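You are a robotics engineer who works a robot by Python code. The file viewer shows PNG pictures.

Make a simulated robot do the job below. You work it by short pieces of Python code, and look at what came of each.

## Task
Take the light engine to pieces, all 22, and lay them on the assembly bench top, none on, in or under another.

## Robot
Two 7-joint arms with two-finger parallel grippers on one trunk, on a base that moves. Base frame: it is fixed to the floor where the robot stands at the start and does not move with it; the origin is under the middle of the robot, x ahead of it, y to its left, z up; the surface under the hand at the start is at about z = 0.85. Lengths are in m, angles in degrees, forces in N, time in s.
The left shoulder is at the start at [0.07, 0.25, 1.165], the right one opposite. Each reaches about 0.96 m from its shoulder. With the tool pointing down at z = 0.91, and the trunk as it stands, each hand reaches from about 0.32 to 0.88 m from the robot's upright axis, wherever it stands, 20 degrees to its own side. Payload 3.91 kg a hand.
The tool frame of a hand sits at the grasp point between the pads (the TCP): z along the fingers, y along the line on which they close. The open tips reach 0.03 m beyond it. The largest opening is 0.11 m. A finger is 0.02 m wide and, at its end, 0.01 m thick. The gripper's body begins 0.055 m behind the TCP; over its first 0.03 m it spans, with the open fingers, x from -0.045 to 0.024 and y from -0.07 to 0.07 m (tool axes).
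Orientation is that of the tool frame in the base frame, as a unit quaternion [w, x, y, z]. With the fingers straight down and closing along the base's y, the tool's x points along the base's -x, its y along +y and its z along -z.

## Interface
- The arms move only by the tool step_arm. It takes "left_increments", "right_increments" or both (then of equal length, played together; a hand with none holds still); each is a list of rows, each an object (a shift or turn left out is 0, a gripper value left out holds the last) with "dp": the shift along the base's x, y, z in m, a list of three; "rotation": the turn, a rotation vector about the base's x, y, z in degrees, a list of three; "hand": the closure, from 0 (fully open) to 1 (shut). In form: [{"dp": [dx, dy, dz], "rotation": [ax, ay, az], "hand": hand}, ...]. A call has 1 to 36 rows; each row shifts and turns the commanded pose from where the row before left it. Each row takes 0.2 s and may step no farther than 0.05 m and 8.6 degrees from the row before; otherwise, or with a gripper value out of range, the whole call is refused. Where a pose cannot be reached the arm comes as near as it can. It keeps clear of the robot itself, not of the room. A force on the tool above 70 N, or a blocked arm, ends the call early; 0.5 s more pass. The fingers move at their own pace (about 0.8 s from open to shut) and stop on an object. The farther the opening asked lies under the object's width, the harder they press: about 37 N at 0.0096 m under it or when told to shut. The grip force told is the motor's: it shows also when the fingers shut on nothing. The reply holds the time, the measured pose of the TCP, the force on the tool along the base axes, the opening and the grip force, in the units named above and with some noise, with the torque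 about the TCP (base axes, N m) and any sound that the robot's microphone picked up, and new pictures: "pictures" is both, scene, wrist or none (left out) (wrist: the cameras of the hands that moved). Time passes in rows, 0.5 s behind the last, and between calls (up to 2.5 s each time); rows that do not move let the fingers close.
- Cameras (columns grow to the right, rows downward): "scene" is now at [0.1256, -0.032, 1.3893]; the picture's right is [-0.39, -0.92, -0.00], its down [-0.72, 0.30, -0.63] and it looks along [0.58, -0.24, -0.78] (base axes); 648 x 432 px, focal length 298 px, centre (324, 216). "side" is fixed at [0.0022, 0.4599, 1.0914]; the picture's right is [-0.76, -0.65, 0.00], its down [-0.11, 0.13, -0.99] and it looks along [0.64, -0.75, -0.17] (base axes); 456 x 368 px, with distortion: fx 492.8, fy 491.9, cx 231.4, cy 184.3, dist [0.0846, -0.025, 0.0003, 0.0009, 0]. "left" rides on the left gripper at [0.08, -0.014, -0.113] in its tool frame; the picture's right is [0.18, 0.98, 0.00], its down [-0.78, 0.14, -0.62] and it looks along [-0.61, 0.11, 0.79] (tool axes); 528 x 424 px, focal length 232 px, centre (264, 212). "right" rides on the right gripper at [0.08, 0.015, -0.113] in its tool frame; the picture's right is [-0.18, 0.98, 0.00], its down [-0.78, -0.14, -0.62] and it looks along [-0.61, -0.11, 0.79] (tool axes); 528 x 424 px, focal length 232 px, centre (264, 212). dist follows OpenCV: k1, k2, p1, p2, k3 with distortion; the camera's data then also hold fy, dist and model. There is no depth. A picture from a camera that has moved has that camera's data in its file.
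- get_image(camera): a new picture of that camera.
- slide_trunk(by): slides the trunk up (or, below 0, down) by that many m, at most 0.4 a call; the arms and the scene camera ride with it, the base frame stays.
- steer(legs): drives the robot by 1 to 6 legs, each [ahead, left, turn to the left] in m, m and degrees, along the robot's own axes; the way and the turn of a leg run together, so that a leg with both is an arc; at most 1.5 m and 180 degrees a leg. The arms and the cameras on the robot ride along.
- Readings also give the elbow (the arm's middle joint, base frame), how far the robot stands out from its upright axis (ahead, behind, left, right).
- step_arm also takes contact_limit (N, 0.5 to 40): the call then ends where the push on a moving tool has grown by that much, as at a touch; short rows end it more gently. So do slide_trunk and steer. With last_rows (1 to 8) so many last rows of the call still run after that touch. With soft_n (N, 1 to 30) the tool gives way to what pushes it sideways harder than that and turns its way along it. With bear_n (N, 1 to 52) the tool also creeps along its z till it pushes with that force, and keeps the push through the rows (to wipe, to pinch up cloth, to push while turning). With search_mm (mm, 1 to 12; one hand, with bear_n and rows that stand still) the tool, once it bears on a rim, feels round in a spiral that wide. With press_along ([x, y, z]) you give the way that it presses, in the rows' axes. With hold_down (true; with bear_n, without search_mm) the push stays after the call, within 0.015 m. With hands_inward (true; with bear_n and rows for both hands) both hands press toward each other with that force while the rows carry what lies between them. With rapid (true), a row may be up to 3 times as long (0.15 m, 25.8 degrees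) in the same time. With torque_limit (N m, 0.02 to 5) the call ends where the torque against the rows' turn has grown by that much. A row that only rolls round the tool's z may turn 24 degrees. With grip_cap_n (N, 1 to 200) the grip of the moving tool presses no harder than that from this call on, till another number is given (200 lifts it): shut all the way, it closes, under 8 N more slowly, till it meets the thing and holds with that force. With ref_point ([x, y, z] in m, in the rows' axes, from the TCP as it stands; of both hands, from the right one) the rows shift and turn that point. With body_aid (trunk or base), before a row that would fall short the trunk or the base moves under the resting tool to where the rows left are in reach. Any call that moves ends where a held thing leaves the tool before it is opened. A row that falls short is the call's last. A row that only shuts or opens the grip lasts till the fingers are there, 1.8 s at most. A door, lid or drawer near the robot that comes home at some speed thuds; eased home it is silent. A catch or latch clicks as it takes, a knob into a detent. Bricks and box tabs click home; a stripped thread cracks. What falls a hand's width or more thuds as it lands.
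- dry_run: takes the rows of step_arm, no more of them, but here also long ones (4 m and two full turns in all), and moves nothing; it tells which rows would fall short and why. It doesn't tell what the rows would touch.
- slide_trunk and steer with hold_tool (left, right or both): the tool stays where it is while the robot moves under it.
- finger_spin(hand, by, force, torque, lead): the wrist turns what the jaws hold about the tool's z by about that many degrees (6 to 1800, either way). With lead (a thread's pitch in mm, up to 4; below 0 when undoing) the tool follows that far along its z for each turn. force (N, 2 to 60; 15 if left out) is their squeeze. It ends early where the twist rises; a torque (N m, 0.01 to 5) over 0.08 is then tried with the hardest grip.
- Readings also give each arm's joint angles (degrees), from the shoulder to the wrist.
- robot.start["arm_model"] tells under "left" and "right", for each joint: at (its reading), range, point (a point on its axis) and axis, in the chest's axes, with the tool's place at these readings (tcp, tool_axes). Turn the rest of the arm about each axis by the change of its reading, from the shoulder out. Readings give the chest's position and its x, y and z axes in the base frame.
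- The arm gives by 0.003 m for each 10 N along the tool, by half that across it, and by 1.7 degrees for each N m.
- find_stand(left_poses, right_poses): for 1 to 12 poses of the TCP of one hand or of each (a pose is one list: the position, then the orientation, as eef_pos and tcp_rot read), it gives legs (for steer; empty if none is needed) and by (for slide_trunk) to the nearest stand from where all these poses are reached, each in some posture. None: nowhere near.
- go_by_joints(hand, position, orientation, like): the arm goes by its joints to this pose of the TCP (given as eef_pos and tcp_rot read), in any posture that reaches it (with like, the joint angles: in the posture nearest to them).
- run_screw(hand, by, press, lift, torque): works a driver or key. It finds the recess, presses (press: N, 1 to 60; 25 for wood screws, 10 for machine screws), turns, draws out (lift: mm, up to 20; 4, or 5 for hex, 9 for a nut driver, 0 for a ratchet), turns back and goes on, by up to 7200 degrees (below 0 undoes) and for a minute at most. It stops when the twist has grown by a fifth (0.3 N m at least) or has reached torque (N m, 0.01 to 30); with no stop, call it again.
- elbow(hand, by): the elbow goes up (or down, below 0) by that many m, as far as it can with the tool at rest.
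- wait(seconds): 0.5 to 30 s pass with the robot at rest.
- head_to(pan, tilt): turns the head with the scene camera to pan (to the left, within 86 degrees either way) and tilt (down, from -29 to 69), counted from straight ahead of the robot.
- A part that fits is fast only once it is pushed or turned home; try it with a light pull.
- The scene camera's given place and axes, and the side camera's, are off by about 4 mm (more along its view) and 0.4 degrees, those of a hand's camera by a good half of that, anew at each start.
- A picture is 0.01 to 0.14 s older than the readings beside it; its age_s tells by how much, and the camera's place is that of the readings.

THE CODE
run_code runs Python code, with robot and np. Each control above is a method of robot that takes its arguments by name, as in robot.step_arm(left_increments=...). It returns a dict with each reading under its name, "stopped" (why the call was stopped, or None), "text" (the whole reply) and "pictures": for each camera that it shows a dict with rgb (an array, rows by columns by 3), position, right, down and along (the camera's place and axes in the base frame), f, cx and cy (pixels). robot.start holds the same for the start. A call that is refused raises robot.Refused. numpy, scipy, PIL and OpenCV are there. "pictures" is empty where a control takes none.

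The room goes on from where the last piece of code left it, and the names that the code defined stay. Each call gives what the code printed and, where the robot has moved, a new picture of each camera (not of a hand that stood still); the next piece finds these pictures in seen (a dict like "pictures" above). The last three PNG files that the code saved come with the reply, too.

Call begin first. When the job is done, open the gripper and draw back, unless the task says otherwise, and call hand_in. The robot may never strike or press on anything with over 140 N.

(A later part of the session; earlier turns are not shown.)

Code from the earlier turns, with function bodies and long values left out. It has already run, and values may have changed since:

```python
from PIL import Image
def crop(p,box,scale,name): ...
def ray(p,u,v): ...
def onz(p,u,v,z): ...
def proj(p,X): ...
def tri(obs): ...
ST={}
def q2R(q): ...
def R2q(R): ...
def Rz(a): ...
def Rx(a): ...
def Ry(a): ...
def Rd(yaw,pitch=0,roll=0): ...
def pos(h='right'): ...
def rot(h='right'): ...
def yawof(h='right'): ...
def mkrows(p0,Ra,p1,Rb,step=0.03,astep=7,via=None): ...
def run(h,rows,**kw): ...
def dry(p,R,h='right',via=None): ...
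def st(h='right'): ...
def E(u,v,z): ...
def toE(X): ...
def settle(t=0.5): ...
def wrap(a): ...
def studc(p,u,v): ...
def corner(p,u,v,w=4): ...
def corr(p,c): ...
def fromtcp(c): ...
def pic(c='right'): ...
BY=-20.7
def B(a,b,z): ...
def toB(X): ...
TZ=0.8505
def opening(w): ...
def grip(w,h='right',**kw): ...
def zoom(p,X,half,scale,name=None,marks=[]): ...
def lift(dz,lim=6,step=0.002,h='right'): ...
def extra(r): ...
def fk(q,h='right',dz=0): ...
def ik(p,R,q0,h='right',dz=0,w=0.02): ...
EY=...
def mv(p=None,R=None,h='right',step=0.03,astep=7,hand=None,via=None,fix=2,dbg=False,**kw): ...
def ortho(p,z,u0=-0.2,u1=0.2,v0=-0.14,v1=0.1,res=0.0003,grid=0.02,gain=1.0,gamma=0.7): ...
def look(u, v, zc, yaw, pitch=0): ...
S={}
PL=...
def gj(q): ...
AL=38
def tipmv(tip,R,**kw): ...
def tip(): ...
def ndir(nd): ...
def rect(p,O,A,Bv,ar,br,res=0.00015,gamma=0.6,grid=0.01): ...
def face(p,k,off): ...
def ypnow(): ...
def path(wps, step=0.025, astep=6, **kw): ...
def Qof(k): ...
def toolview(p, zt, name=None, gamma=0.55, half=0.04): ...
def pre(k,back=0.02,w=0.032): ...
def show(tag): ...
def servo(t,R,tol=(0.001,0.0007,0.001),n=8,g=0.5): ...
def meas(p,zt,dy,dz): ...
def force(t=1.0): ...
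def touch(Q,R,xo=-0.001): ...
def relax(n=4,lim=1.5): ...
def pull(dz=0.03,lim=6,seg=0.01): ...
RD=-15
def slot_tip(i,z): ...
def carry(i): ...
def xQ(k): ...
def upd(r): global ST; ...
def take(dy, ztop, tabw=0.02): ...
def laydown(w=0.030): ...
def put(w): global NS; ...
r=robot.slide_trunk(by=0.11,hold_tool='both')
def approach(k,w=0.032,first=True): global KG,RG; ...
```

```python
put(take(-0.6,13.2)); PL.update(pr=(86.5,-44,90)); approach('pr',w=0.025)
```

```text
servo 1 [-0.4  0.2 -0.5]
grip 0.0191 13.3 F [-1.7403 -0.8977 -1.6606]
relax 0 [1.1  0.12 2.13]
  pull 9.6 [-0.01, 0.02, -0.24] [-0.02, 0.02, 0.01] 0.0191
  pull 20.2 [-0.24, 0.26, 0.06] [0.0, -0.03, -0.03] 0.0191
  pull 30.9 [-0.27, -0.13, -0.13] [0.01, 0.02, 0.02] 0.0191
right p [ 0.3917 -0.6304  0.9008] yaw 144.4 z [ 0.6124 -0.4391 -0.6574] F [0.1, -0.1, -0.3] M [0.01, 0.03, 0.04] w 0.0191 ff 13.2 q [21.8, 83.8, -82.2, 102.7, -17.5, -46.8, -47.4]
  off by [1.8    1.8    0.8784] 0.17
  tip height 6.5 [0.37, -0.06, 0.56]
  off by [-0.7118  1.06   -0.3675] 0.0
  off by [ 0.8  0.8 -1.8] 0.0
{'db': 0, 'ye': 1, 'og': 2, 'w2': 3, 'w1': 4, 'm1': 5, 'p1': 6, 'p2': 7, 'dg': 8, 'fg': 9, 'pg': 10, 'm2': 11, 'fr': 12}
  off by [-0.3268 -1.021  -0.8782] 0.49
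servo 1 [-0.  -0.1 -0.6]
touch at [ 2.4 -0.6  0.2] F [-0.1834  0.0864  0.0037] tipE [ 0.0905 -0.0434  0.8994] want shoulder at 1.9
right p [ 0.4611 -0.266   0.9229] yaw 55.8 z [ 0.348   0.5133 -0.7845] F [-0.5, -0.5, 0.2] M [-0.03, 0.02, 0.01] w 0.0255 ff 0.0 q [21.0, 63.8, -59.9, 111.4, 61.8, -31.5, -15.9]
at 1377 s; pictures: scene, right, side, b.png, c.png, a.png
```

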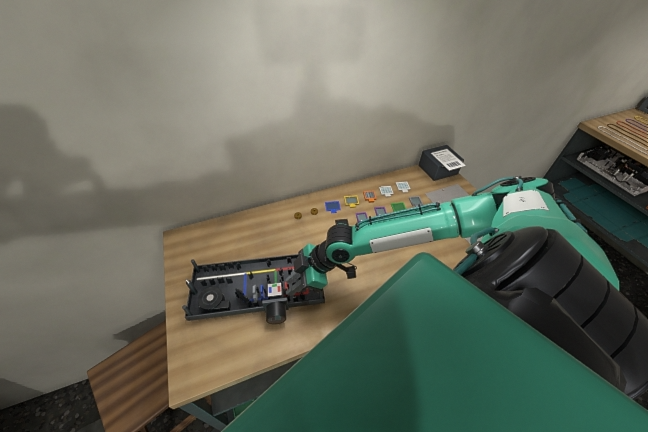

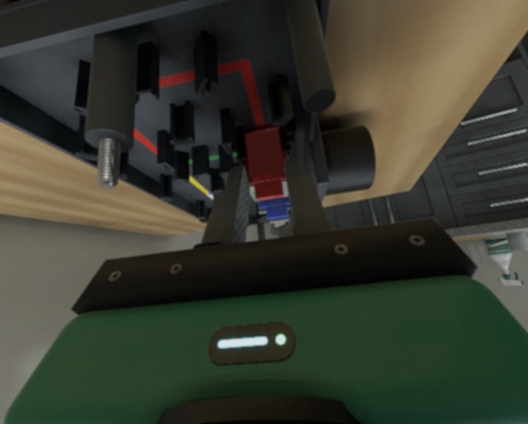

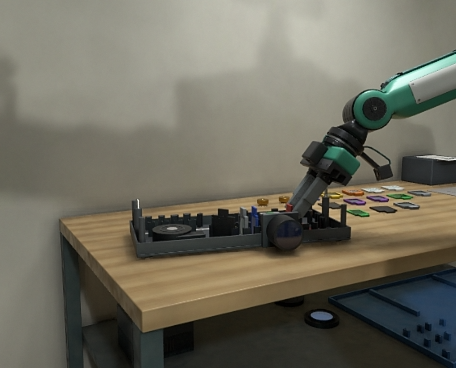

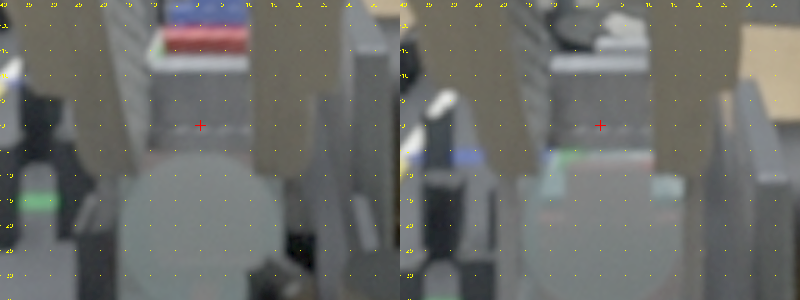

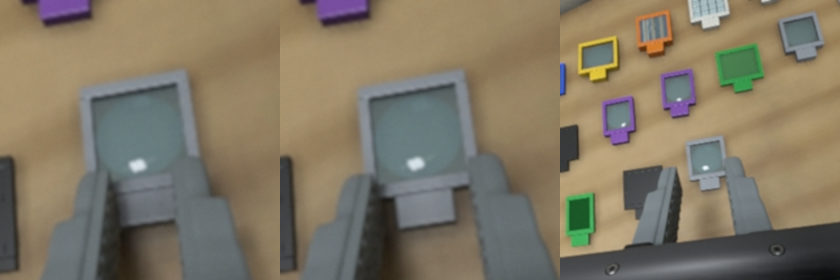

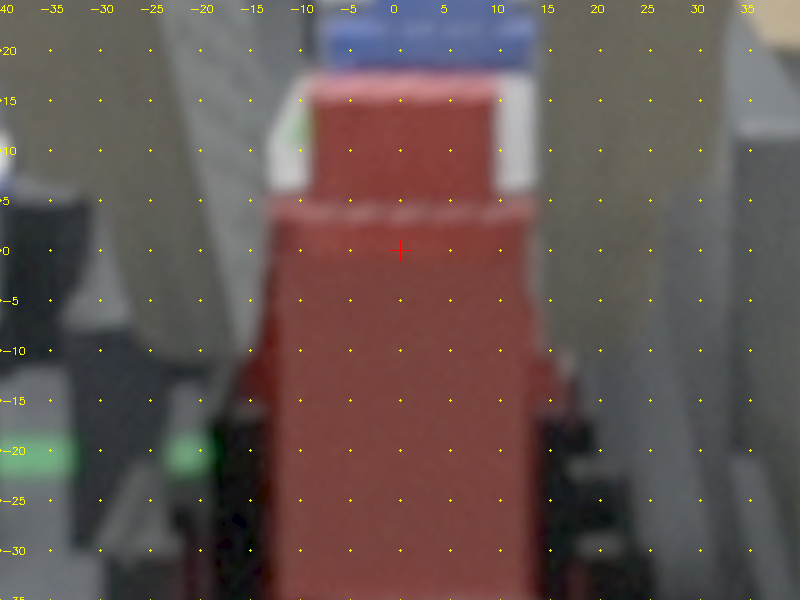

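```python
put(take(0.3,15.5))
y0,p0=ypnow(); t0=tip()
path([(np.r_[t0[:2],0.98],y0,p0),(B(0.58,0.28,1.0),100,0),(E(0.053,-0.044,0.96),EY+90,0)])
grip(0.05); tipmv(E(0.053,-0.044,0.935),Rd(EY+90)); st()
p=pic(); Image.fromarray(ortho(p,0.900,u0=-0.02,u1=0.13,v0=-0.1,v1=0.02,res=0.00015,grid=0.01,gamma=0.55)).save('a.png')
q=pic('side'); crop(q,(200,170,340,260),7,'b.png')
```

```text
servo 1 [-1.2  0.3 -0.5]
grip 0.019 13.6 F [ 0.2221 -0.0921 -0.0847]
relax 0 [-0.34 -0.42  0.04]
  pull 10.8 [-0.95, -0.87, -0.36] [-0.07, 0.05, -0.01] 0.019
  pull 19.3 [-0.03, -0.2, -0.25] [0.02, -0.05, 0.0] 0.019
  pull 30.4 [-0.42, 0.14, -0.08] [-0.03, -0.02, 0.04] 0.019
right p [ 0.3672 -0.7037  0.9018] yaw 144.8 z [ 0.6146 -0.4354 -0.6578] F [-0.3, 0.1, -0.7] M [-0.01, -0.04, -0.01] w 0.019 ff 13.1 q [20.0, 87.5, -83.8, 95.2, -25.8, -37.4, -36.8]
  off by [ 0.7     1.5    -1.9349] 0.13
  tip height 7.8 [-0.08, 0.11, 1.0]
  off by [ 1.5562 -1.409  -0.7448] 0.0
  off by [-1.   0.6 -0.7] 0.0
{'db': 0, 'ye': 1, 'og': 2, 'w2': 3, 'w1': 4, 'm1': 5, 'p1': 6, 'p2': 7, 'dg': 8, 'fg': 9, 'pg': 10, 'm2': 11, 'fr': 12, 'pr': 13}
right p [ 0.4921 -0.2194  0.9657] yaw 56.4 z [ 0.0045  0.0001 -1.    ] F [-0.2, 0.8, -0.6] M [0.02, -0.01, 0.0] w 0.0501 ff 0.0 q [34.9, 42.5, -56.6, 108.9, 51.3, -93.0, -3.1]
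at 1423 s; pictures: scene, right, side, c.png, a.png, b.png
```

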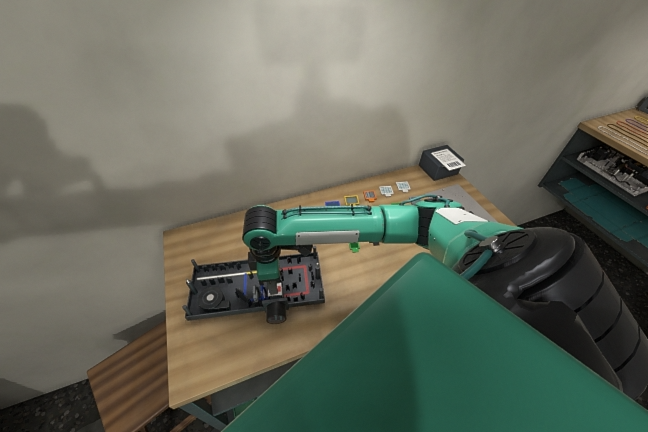

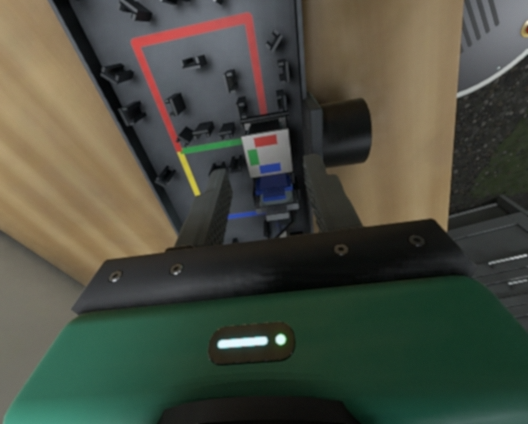

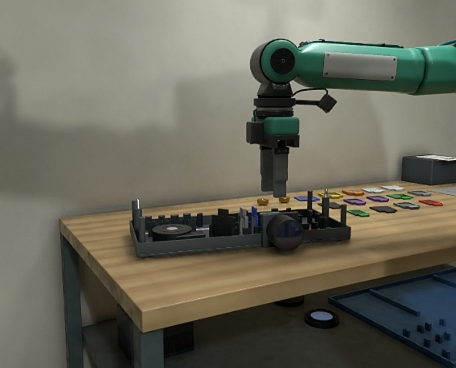

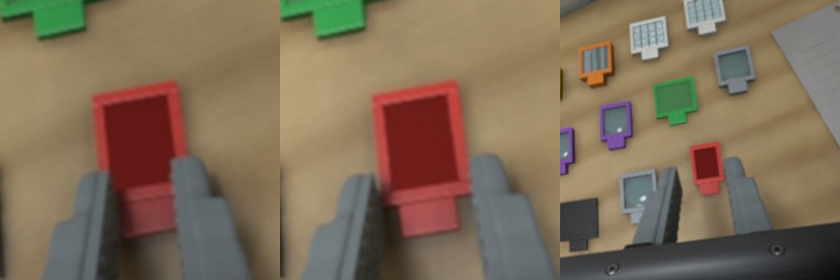

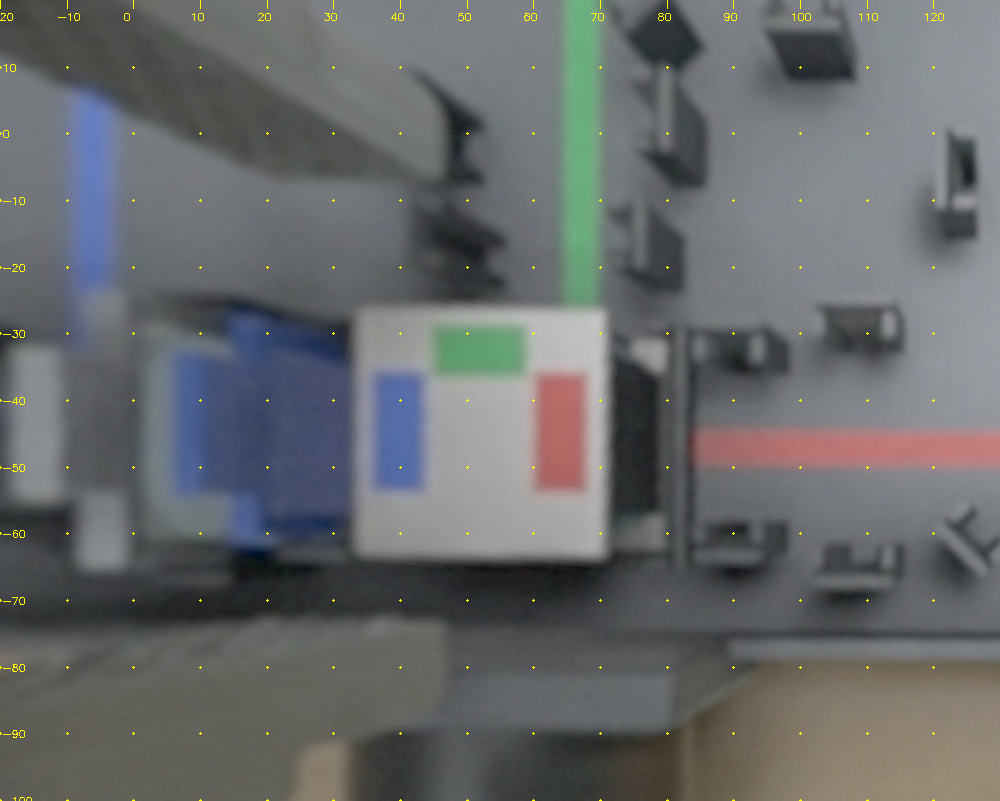

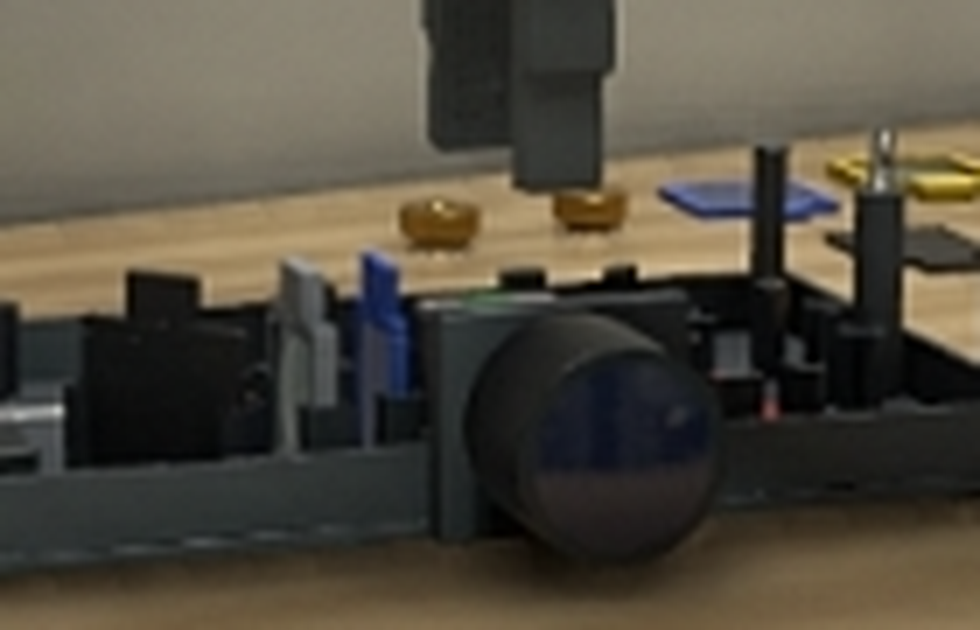

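```python
R=Rd(EY+90); grip(0.0425)
t=E(0.0525,-0.0447,0.912); tipmv(t,R,step=0.004,fix=0,contact_limit=3); servo(t,R); st()
p=pic(); print(toE(tip()))
a=ortho(p,0.902,u0=0.01,u1=0.1,v0=-0.095,v1=-0.005,res=0.00012,grid=0.01,gamma=0.55)
Image.fromarray(a).save('a.png')
```

```text
off by [-2.0863  0.6135  0.6   ] 0.3
servo 1 [ 0.9 -0.2 -0.2]
right p [ 0.4918 -0.2175  0.9418] yaw 56.3 z [ 0.0045  0.0001 -1.    ] F [-0.2, -0.4, 0.0] M [0.04, -0.03, 0.01] w 0.0429 ff 0.1 q [33.6, 41.6, -57.5, 106.7, 49.6, -90.6, -3.8]
[ 0.0516 -0.0449  0.9118]
at 1428 s; pictures: scene, right, side, a.png
```

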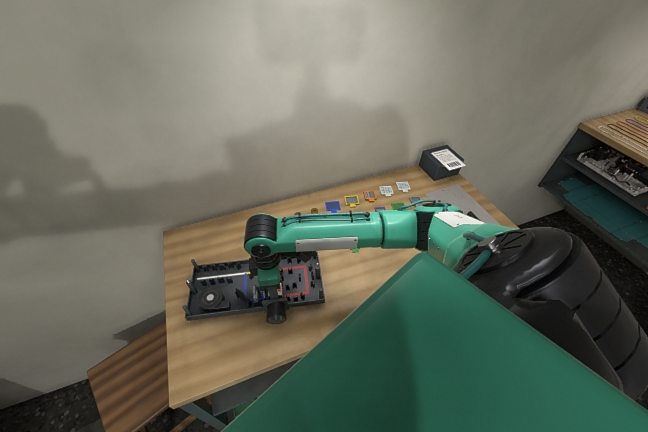

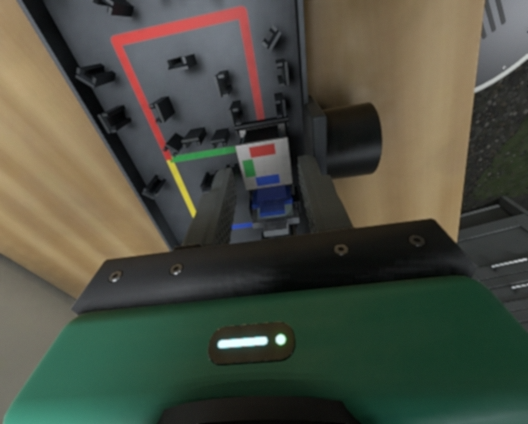

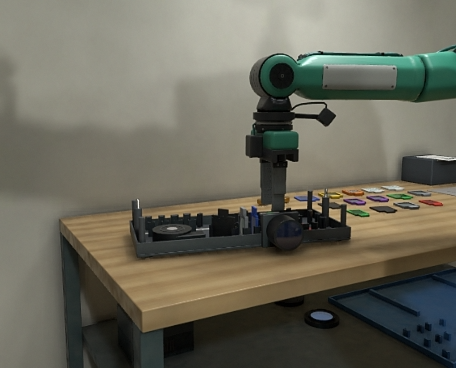

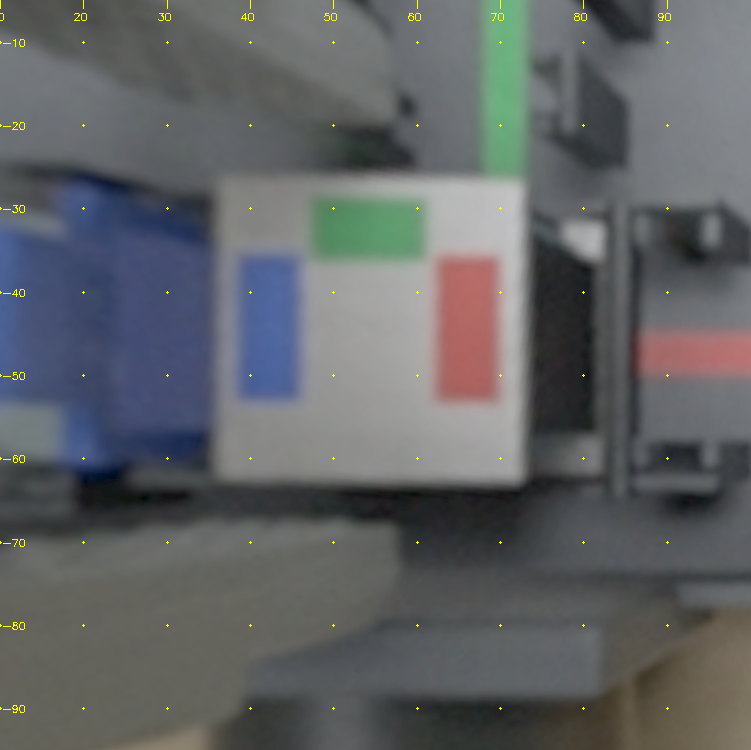

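```python
t=E(0.0535,-0.0445,0.886)
sp=tipmv(t,R,step=0.002,fix=0,contact_limit=3); print(sp,toE(tip()),ST['right_mean force'])
if not sp:
    servo(t,R,tol=(0.0015,0.0006,0.0015))
    w=grip(0,grip_cap_n=15); print(w,ST['right_finger_force'],ST['right_mean force']); zg=tip()[2]
    relax(3); sp=pull(0.03)
p=pic(); zoom(p,(264,160),80,4,'a.png')
q=pic('side'); crop(q,(200,150,340,250),6,'b.png')
```

```text
off by [1.6045 1.6555 0.1   ] 0.45
None [ 0.0512 -0.044   0.8861] [-0.27, -0.1, -0.34]
servo 2 [-0.2  0.4 -0.9]
0.0353 14.1 [0.7, -0.91, 2.17]
relax 0 [ 0.49 -0.81  2.  ]
  pull 9.8 [-0.1, 0.3, -0.9] [-0.01, 0.0, -0.01] 0.0353
  pull 20.3 [0.29, -0.11, -0.84] [0.02, -0.01, -0.02] 0.0353
  pull 28.4 [0.12, 0.04, -1.24] [0.01, 0.02, -0.02] 0.0353
at 1444 s; pictures: scene, right, side, a.png, b.png
```

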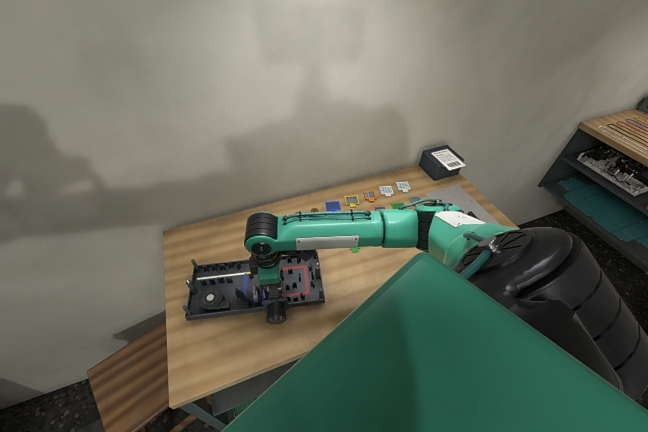

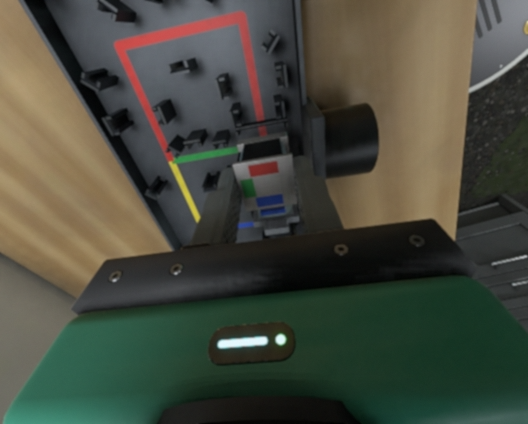

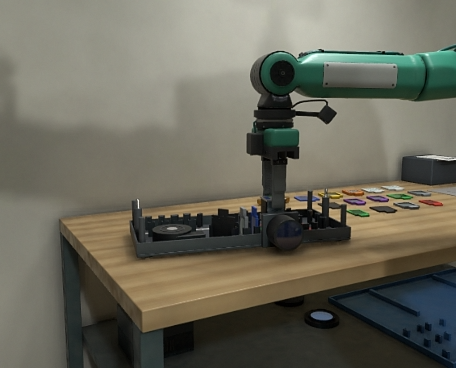

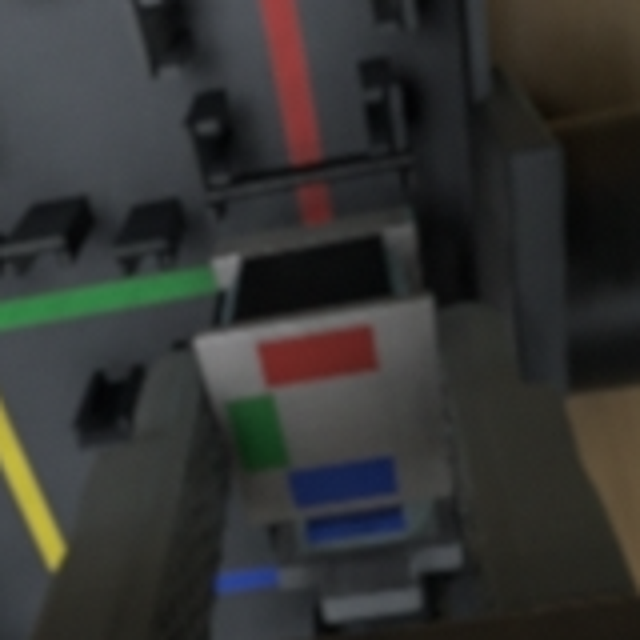

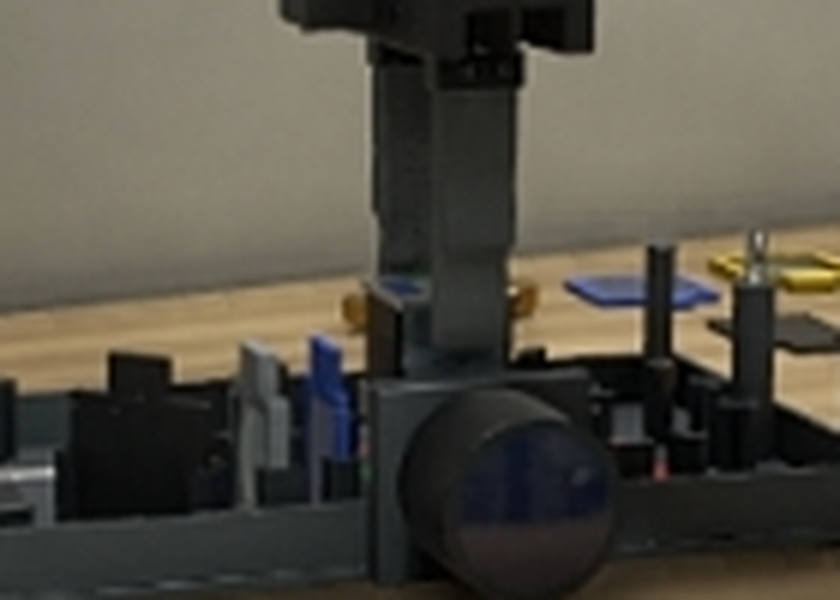

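```python
y0,p0=ypnow(); t0=tip()
path([(np.r_[t0[:2],0.985],y0,0)],step=0.012)
path([(B(0.565,0.17,0.985),BY+RD+90,0)],step=0.02)
hz=zg-0.8585+TZ
path([(B(0.565,0.17,hz+0.012),BY+RD+90,0)],step=0.015); st()
for it in range(3):
    sp=lift(-0.014,lim=3,step=0.001); print(round((tip()[2]-hz)*1000,1),ST['right_mean force'])
    if sp: break
assert sp and abs(tip()[2]-hz)<0.007
grip(0.05); mv(pos()+[0,0,0.03],step=0.008,fix=0); mv(pos()+[0,0,0.07],fix=0)
p=pic(); zoom(p,(264,140),140,2,'c.png')
PL.update(pb=(19,-44.3,90),fb=(-1,-44.3,90)); approach('pb',w=0.025)
```

```text
right p [ 0.3954 -0.4754  0.9215] yaw 54.3 z [ 0.  0. -1.] F [0.3, 0.1, -0.1] M [-0.03, -0.03, -0.03] w 0.0353 ff 14.2 q [13.7, 76.5, -49.3, 108.7, 63.4, -62.5, -21.6]
-0.9 [-0.12, -0.11, 0.05]
  off by [ 0.8  1.2 -1. ] 0.0
  off by [ 0.59   -0.9053 -0.5223] 0.34
  off by [-0.6671 -0.353   1.5218] 0.39
servo 3 [ 0.4 -0.9 -0.1]
touch at [2.  0.5 0.7] F [ 0.0312 -0.1307 -0.1893] tipE [ 0.0224 -0.0448  0.8992] want shoulder at 1.9
right p [ 0.498  -0.2086  0.9229] yaw 56.5 z [ 0.3419  0.5104 -0.7891] F [-0.5, 1.0, 0.0] M [-0.03, -0.02, -0.02] w 0.0256 ff 0.1 q [16.6, 50.6, -47.7, 108.5, 56.2, -44.7, -17.4]
at 1484 s; pictures: scene, right, side, c.png, a.png
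```

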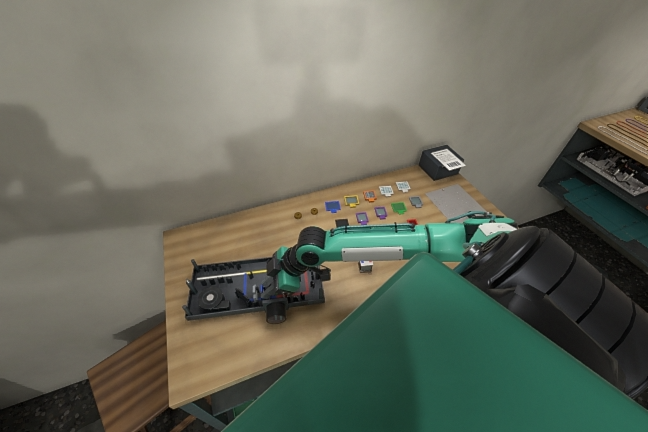

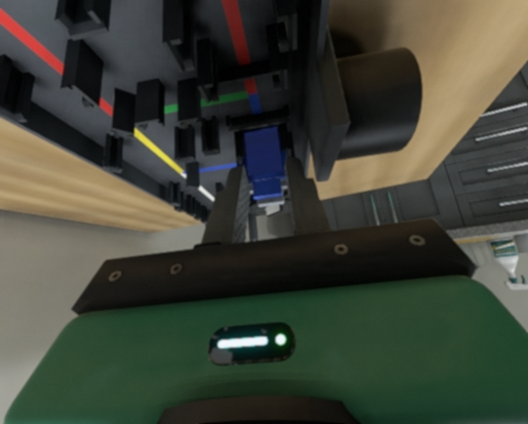

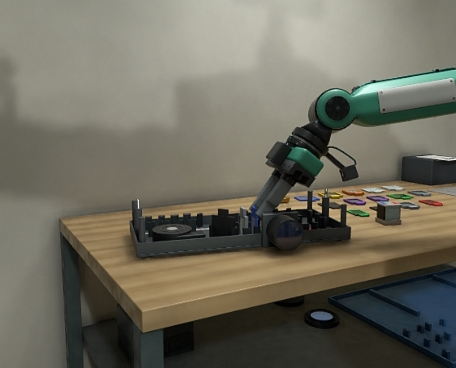

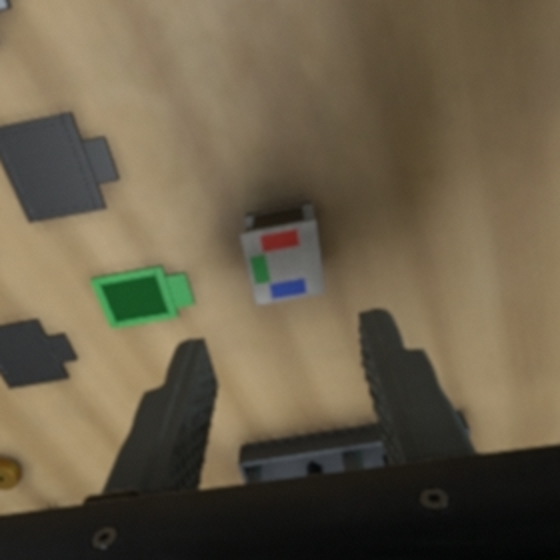

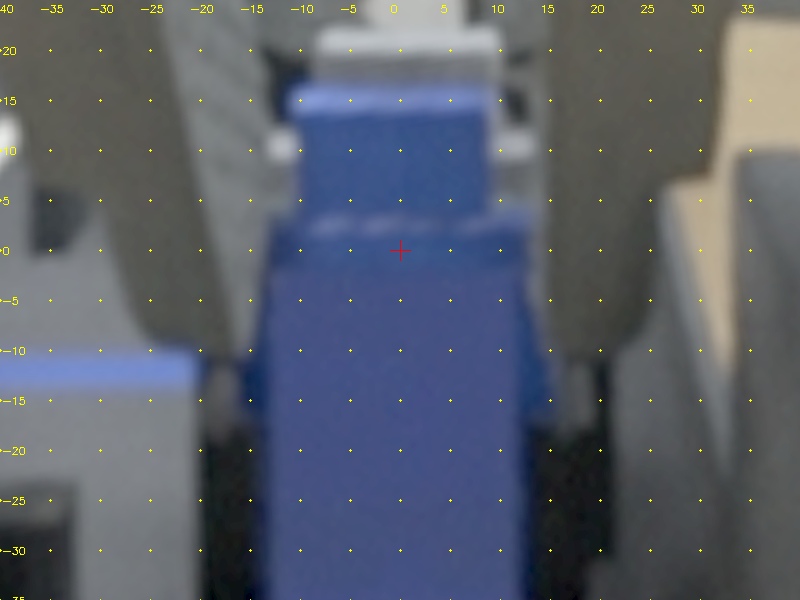

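```python
put(take(-0.7,13.9)); PL.update(fb=(-1.5,-44.0,90)); approach('fb',w=0.028)
```

```text
servo 2 [-0.1 -0.5  0.8]
grip 0.0192 13.7 F [-0.1856  0.9443 -2.8499]
relax 0 [-1.23 -0.8   2.82]
  pull 9.1 [0.22, 0.13, -0.32] [0.0, 0.03, 0.01] 0.0192
  pull 17.9 [-0.18, -0.09, 0.17] [-0.02, 0.0, 0.02] 0.0192
  pull 29.1 [0.0, -0.05, -0.07] [-0.01, 0.03, 0.02] 0.0192
right p [ 0.3424 -0.7663  0.8987] yaw 144.3 z [ 0.6126 -0.442  -0.6553] F [-0.3, -0.4, 0.6] M [-0.01, -0.01, 0.02] w 0.0192 ff 14.2 q [21.1, 88.7, -88.5, 86.8, -37.3, -31.4, -22.4]
  off by [ 0.7    -1.2     0.6424] 0.11
  tip height 6.8 [0.42, 0.31, 0.72]
  off by [ 2.6782  1.6225 -0.5055] 0.0
  off by [-2.4  0.6 -0.5] 0.0
{'db': 0, 'ye': 1, 'og': 2, 'w2': 3, 'w1': 4, 'm1': 5, 'p1': 6, 'p2': 7, 'dg': 8, 'fg': 9, 'pg': 10, 'm2': 11, 'fr': 12, 'pr': 13, 'pb': 14}
servo 0 [ 0.8 -0.1  0.3]
touch at [-2.8  0.1 -0.1] F [-1.0001 -0.6463 -1.2998] tipE [-0.0001 -0.0441  0.9028] want shoulder at -1.6
right p [ 0.511  -0.1903  0.9264] yaw 55.9 z [ 0.3469  0.5114 -0.7862] F [0.7, -0.4, 2.3] M [0.04, -0.06, 0.01] w 0.028 ff 0.0 q [11.5, 42.5, -37.6, 107.4, 53.2, -52.5, -21.3]
at 1542 s; pictures: scene, right, side, b.png, c.png, a.png
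```

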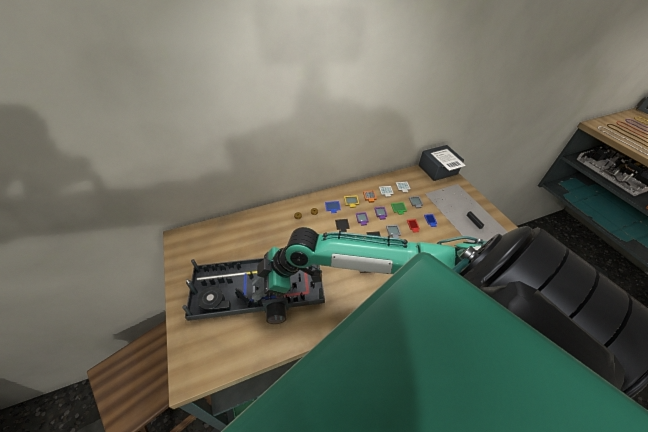

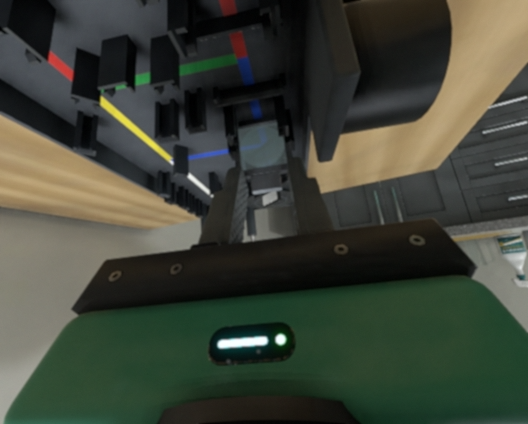

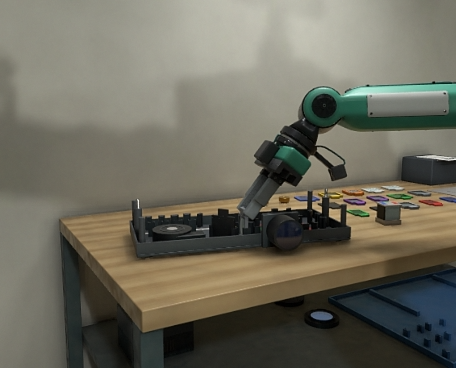

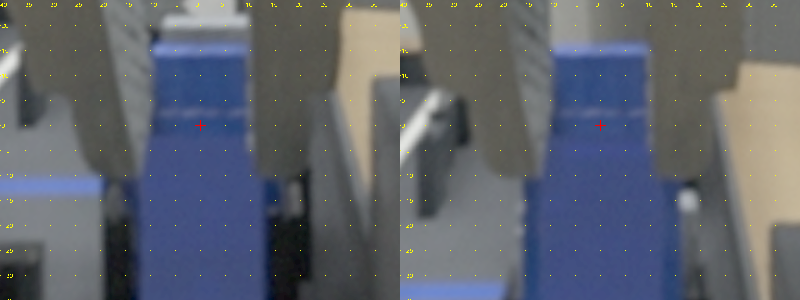

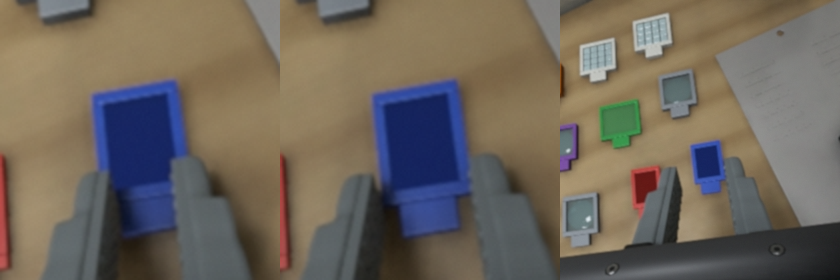

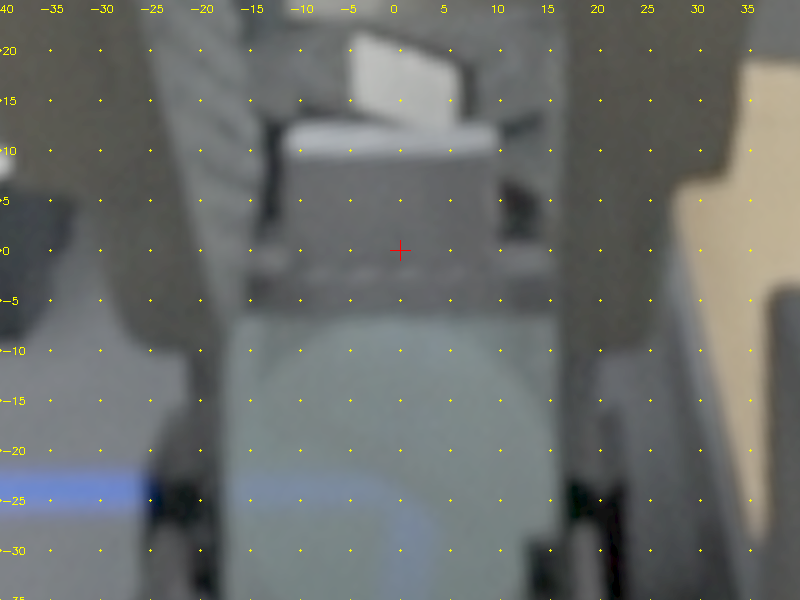

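```python
print(ST['right_elbow'])
put(take(-1.0,9.7)); print(ST['right_elbow']); PL.update(m3=(-36.5,-44,135)); approach('m3',w=0.030); print(ST['right_elbow'])
```

```text
[0.1462, -0.5125, 1.0994]
servo 4 [ 0.3 -0.4  0.5]
grip 0.0194 14.0 F [-1.4441 -0.5074 -1.7651]
relax 0 [ 1.01 -0.33  2.41]
  pull 10.4 [-0.14, -0.1, -0.31] [0.0, 0.04, 0.03] 0.0194
  pull 18.7 [-2.19, -0.1, -1.27] [-0.01, 0.17, -0.02] 0.0194
  pull 28.2 [0.35, 0.15, -0.18] [0.0, -0.01, 0.01] 0.0194
right p [ 0.3063 -0.5987  0.9006] yaw 144.3 z [ 0.6133 -0.4404 -0.6557] F [0.1, 0.2, 0.5] M [-0.03, 0.02, 0.01] w 0.0194 ff 14.5 q [-2.2, 86.9, -69.4, 111.6, -27.8, -55.9, -37.9]
  off by [ 1.4    -0.3     0.4297] 0.04
  tip height 7.7 [-0.05, 0.09, 0.26]
  off by [-2.4009 -0.5119 -0.4703] 0.0
  off by [0.4 0.  2.6] 0.16
{'db': 0, 'ye': 1, 'og': 2, 'w2': 3, 'w1': 4, 'm1': 5, 'p1': 6, 'p2': 7, 'dg': 8, 'fg': 9, 'pg': 10, 'm2': 11, 'fr': 12, 'pr': 13, 'pb': 14, 'fb': 15}
[0.0789, -0.6509, 1.4027]
  off by [ 1.3579 -1.3023  0.087 ] 0.23
  off by [-2.0931 -0.9545  0.3311] 0.23
servo 3 [ 2.  -1.7  0.5]
touch at [ 1.5  1.1 -0.8] F [ 0.2053 -0.0771 -0.1096] tipE [-0.0328 -0.0418  0.9007] want shoulder at 1.2
right p [ 0.545  -0.1673  0.9243] yaw 101.0 z [-0.1175  0.6065 -0.7863] F [-0.5, 0.1, 0.3] M [0.02, 0.04, -0.04] w 0.03 ff 0.0 q [25.4, 31.6, -37.0, 86.7, 76.2, -79.5, -75.6]
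[0.232, -0.4504, 1.0883]
at 1603 s; pictures: scene, right, side, b.png, c.png, a.png
```

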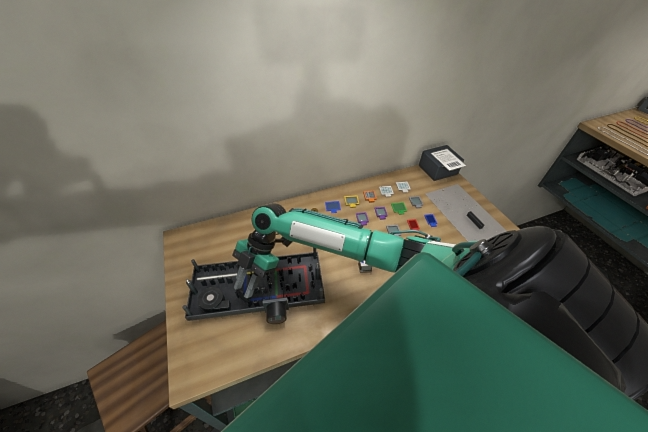

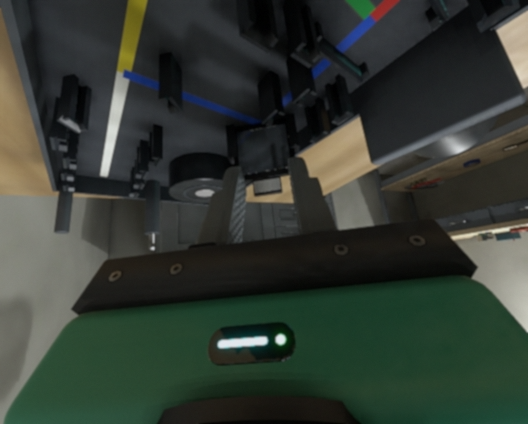

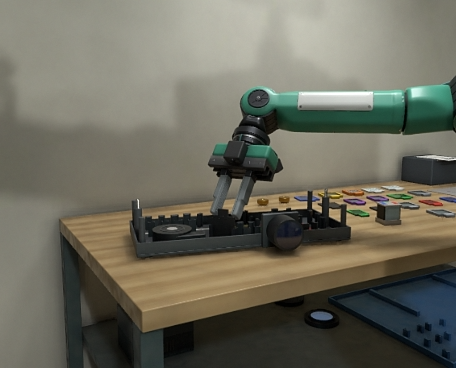

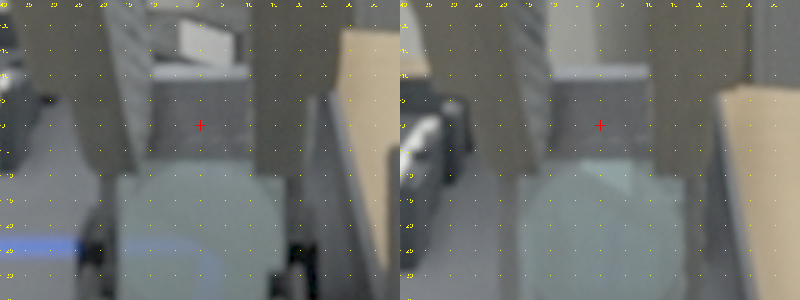

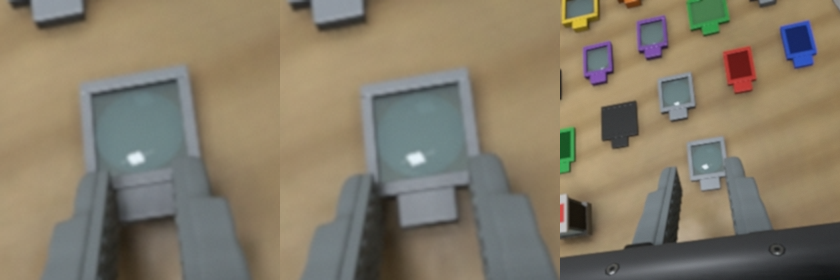

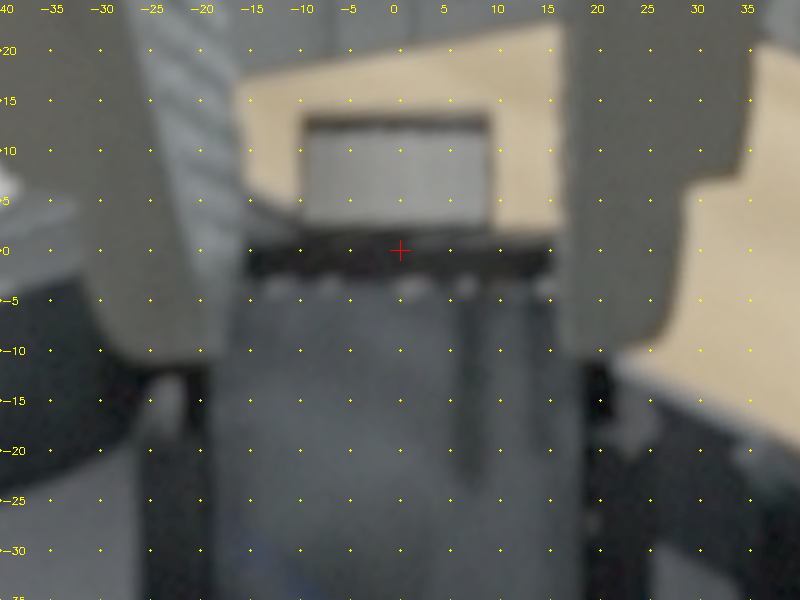

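```python
put(take(-0.3,12.7))
y0,p0=ypnow(); t0=tip()
path([(np.r_[t0[:2],0.98],y0,p0),(B(0.58,0.28,1.0),100,0),(E(0.02,-0.05,0.97),EY+90,0)])
grip(0.11); T={}
T['a']=look(0.05,-0.03,1.12,90,15); T['b']=look(-0.08,-0.03,1.11,90,15); st(); print(ST['right_elbow'])
Image.fromarray(ortho(T['a'],0.87,u0=-0.12,u1=0.13,v0=-0.15,v1=0.1,res=0.0003,grid=0,gamma=0.55)).save('a.png')
Image.fromarray(ortho(T['b'],0.87,u0=-0.21,u1=0.0,v0=-0.11,v1=0.1,res=0.00025,grid=0,gamma=0.55)).save('b.png')
```

```text
grip 0.0192 13.1 F [-1.5609 -0.3298 -2.2195]
relax 0 [ 0.45 -0.53  2.8 ]
  pull 10.4 [0.1, 0.09, 0.05] [0.0, 0.0, 0.02] 0.0192
  pull 19.3 [-1.03, -0.49, 0.04] [-0.02, 0.09, 0.0] 0.0192
  pull 31.3 [-0.07, 0.29, 0.14] [-0.02, 0.03, -0.01] 0.0192
right p [ 0.2811 -0.6704  0.9003] yaw 144.4 z [ 0.6151 -0.4401 -0.6542] F [-0.3, 0.4, 0.4] M [-0.01, 0.0, -0.01] w 0.0193 ff 13.4 q [4.8, 90.8, -80.7, 103.9, -35.8, -48.3, -25.4]
  tip height 6.3 [0.25, -0.34, 0.18]
  off by [-0.0898 -2.073   0.1557] 0.16
{'db': 0, 'ye': 1, 'og': 2, 'w2': 3, 'w1': 4, 'm1': 5, 'p1': 6, 'p2': 7, 'dg': 8, 'fg': 9, 'pg': 10, 'm2': 11, 'fr': 12, 'pr': 13, 'pb': 14, 'fb': 15, 'm3': 16}
  off by [-0.5885 -0.2903 -2.5041] 0.22
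  off by [0.8169 0.8327 0.7959] 0.26
right p [ 0.6167 -0.084   0.9801] yaw 55.9 z [-0.1454 -0.2163 -0.9654] F [0.8, -1.0, -0.2] M [0.02, 0.02, -0.04] w 0.1099 ff 0.0 q [57.5, 14.1, -71.7, 72.0, 56.4, -103.3, -2.8]
[0.4049, -0.3301, 1.1883]
at 1652 s; pictures: scene, right, side, c.png, a.png, b.png
```

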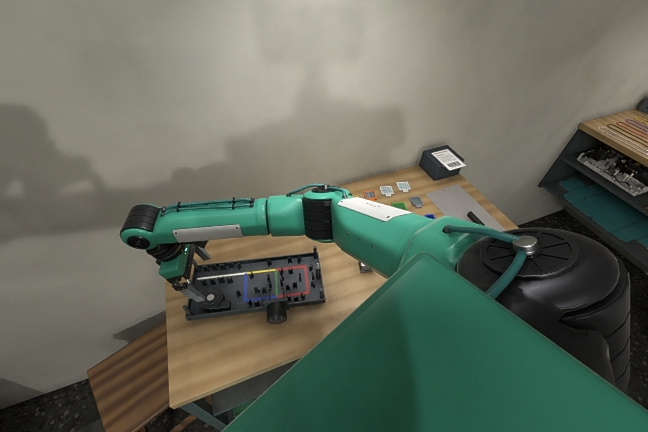

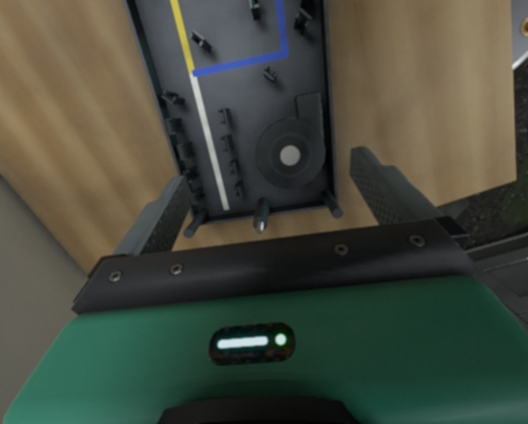

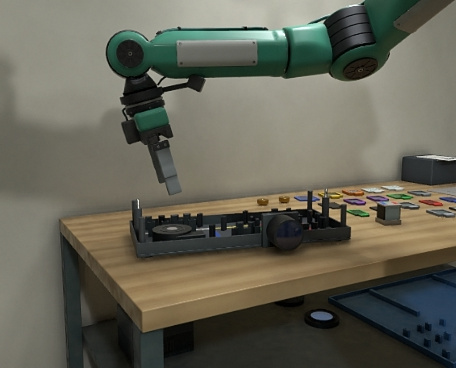

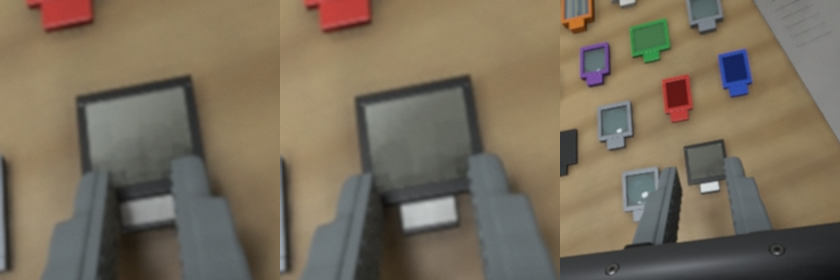

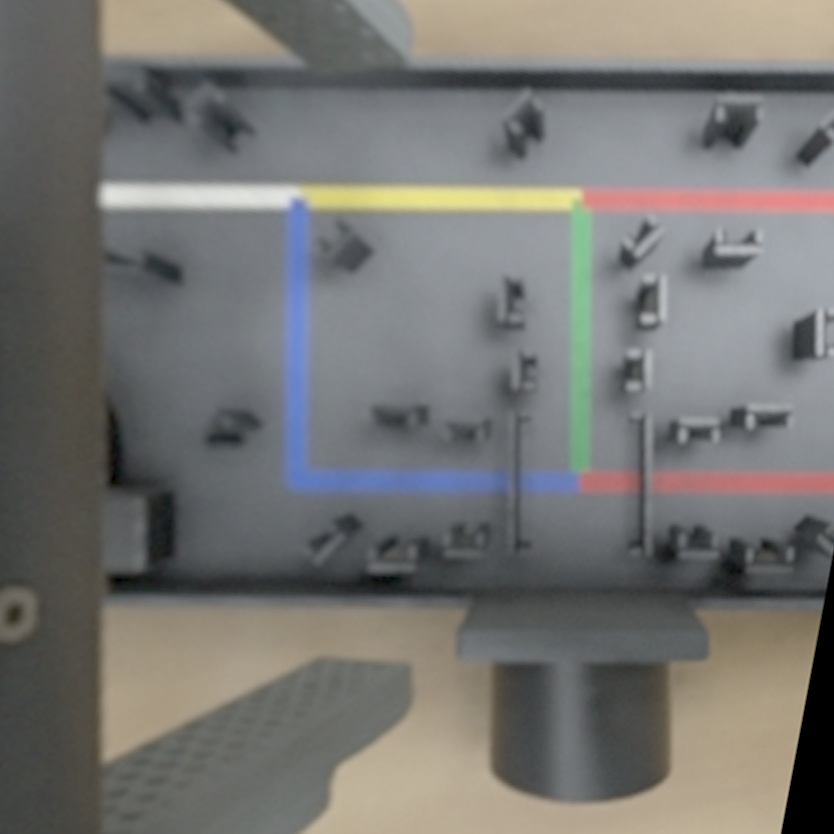

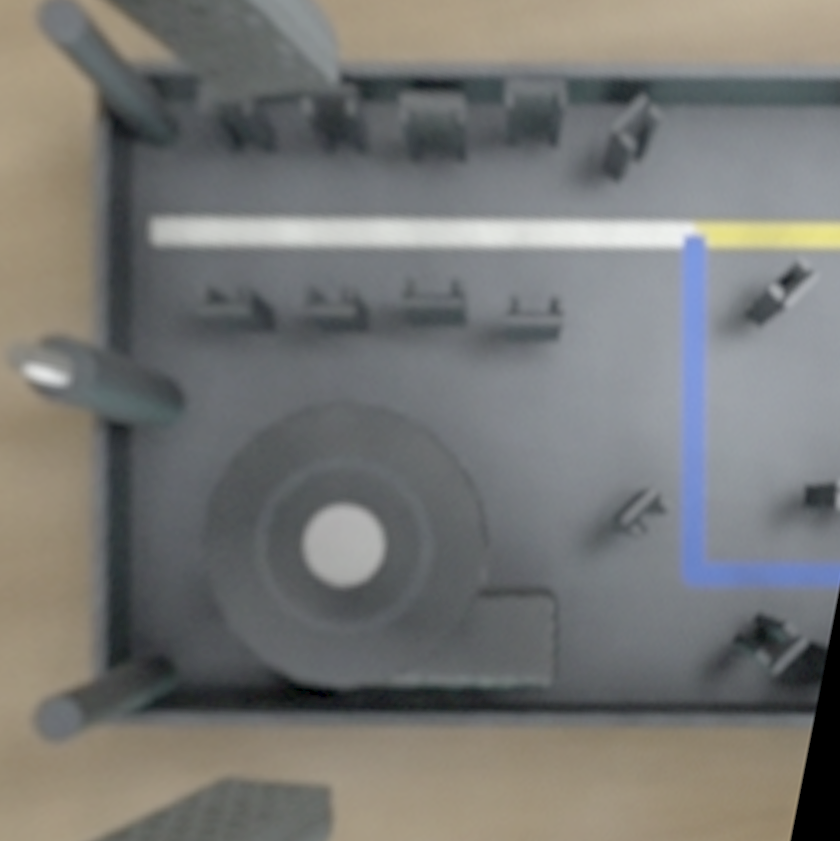

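```python
def blob(p,X,r=16):
    u,v=proj(p,X); y,x=np.mgrid[int(v)-r:int(v)+r,int(u)-r:int(u)+r]; g=p['rgb'][y,x].astype(float).mean(-1); m=g>(g.max()+np.median(g))/2
    return x[m].mean(),y[m].mean()
G=E(-0.122,-0.04,0.882)
X,e=tri([(p_,*blob(p_,G)) for p_ in (T['b'],S['h'],S['o1'])]); print(toE(X),e)
FAN=X.copy(); R=Rd(EY+20)
path([(np.r_[FAN[:2],0.96],EY+90,0),(np.r_[FAN[:2],0.96],EY+20,0)]); grip(0.078)
tipmv(np.r_[FAN[:2],0.925],R,step=0.008); st()
p=pic(); a=ortho(p,FAN[2],u0=-0.2,u1=-0.05,v0=-0.1,v1=0.02,res=0.0002,grid=0.01,gamma=0.55); Image.fromarray(a).save('a.png')
```

```text
[-0.1216 -0.0369  0.8842] [[1.4, 0.0], [-0.3, 1.0], [-0.6, 0.1]]
right p [ 0.5944 -0.0784  0.9547] yaw -14.0 z [-0.0017  0.0022 -1.    ] F [-0.5, -0.4, 0.1] M [-0.02, 0.0, -0.02] w 0.0783 ff 0.1 q [43.2, 17.4, -56.8, 83.7, 44.1, -96.4, 64.1]
at 1662 s; pictures: scene, right, side, a.png
```

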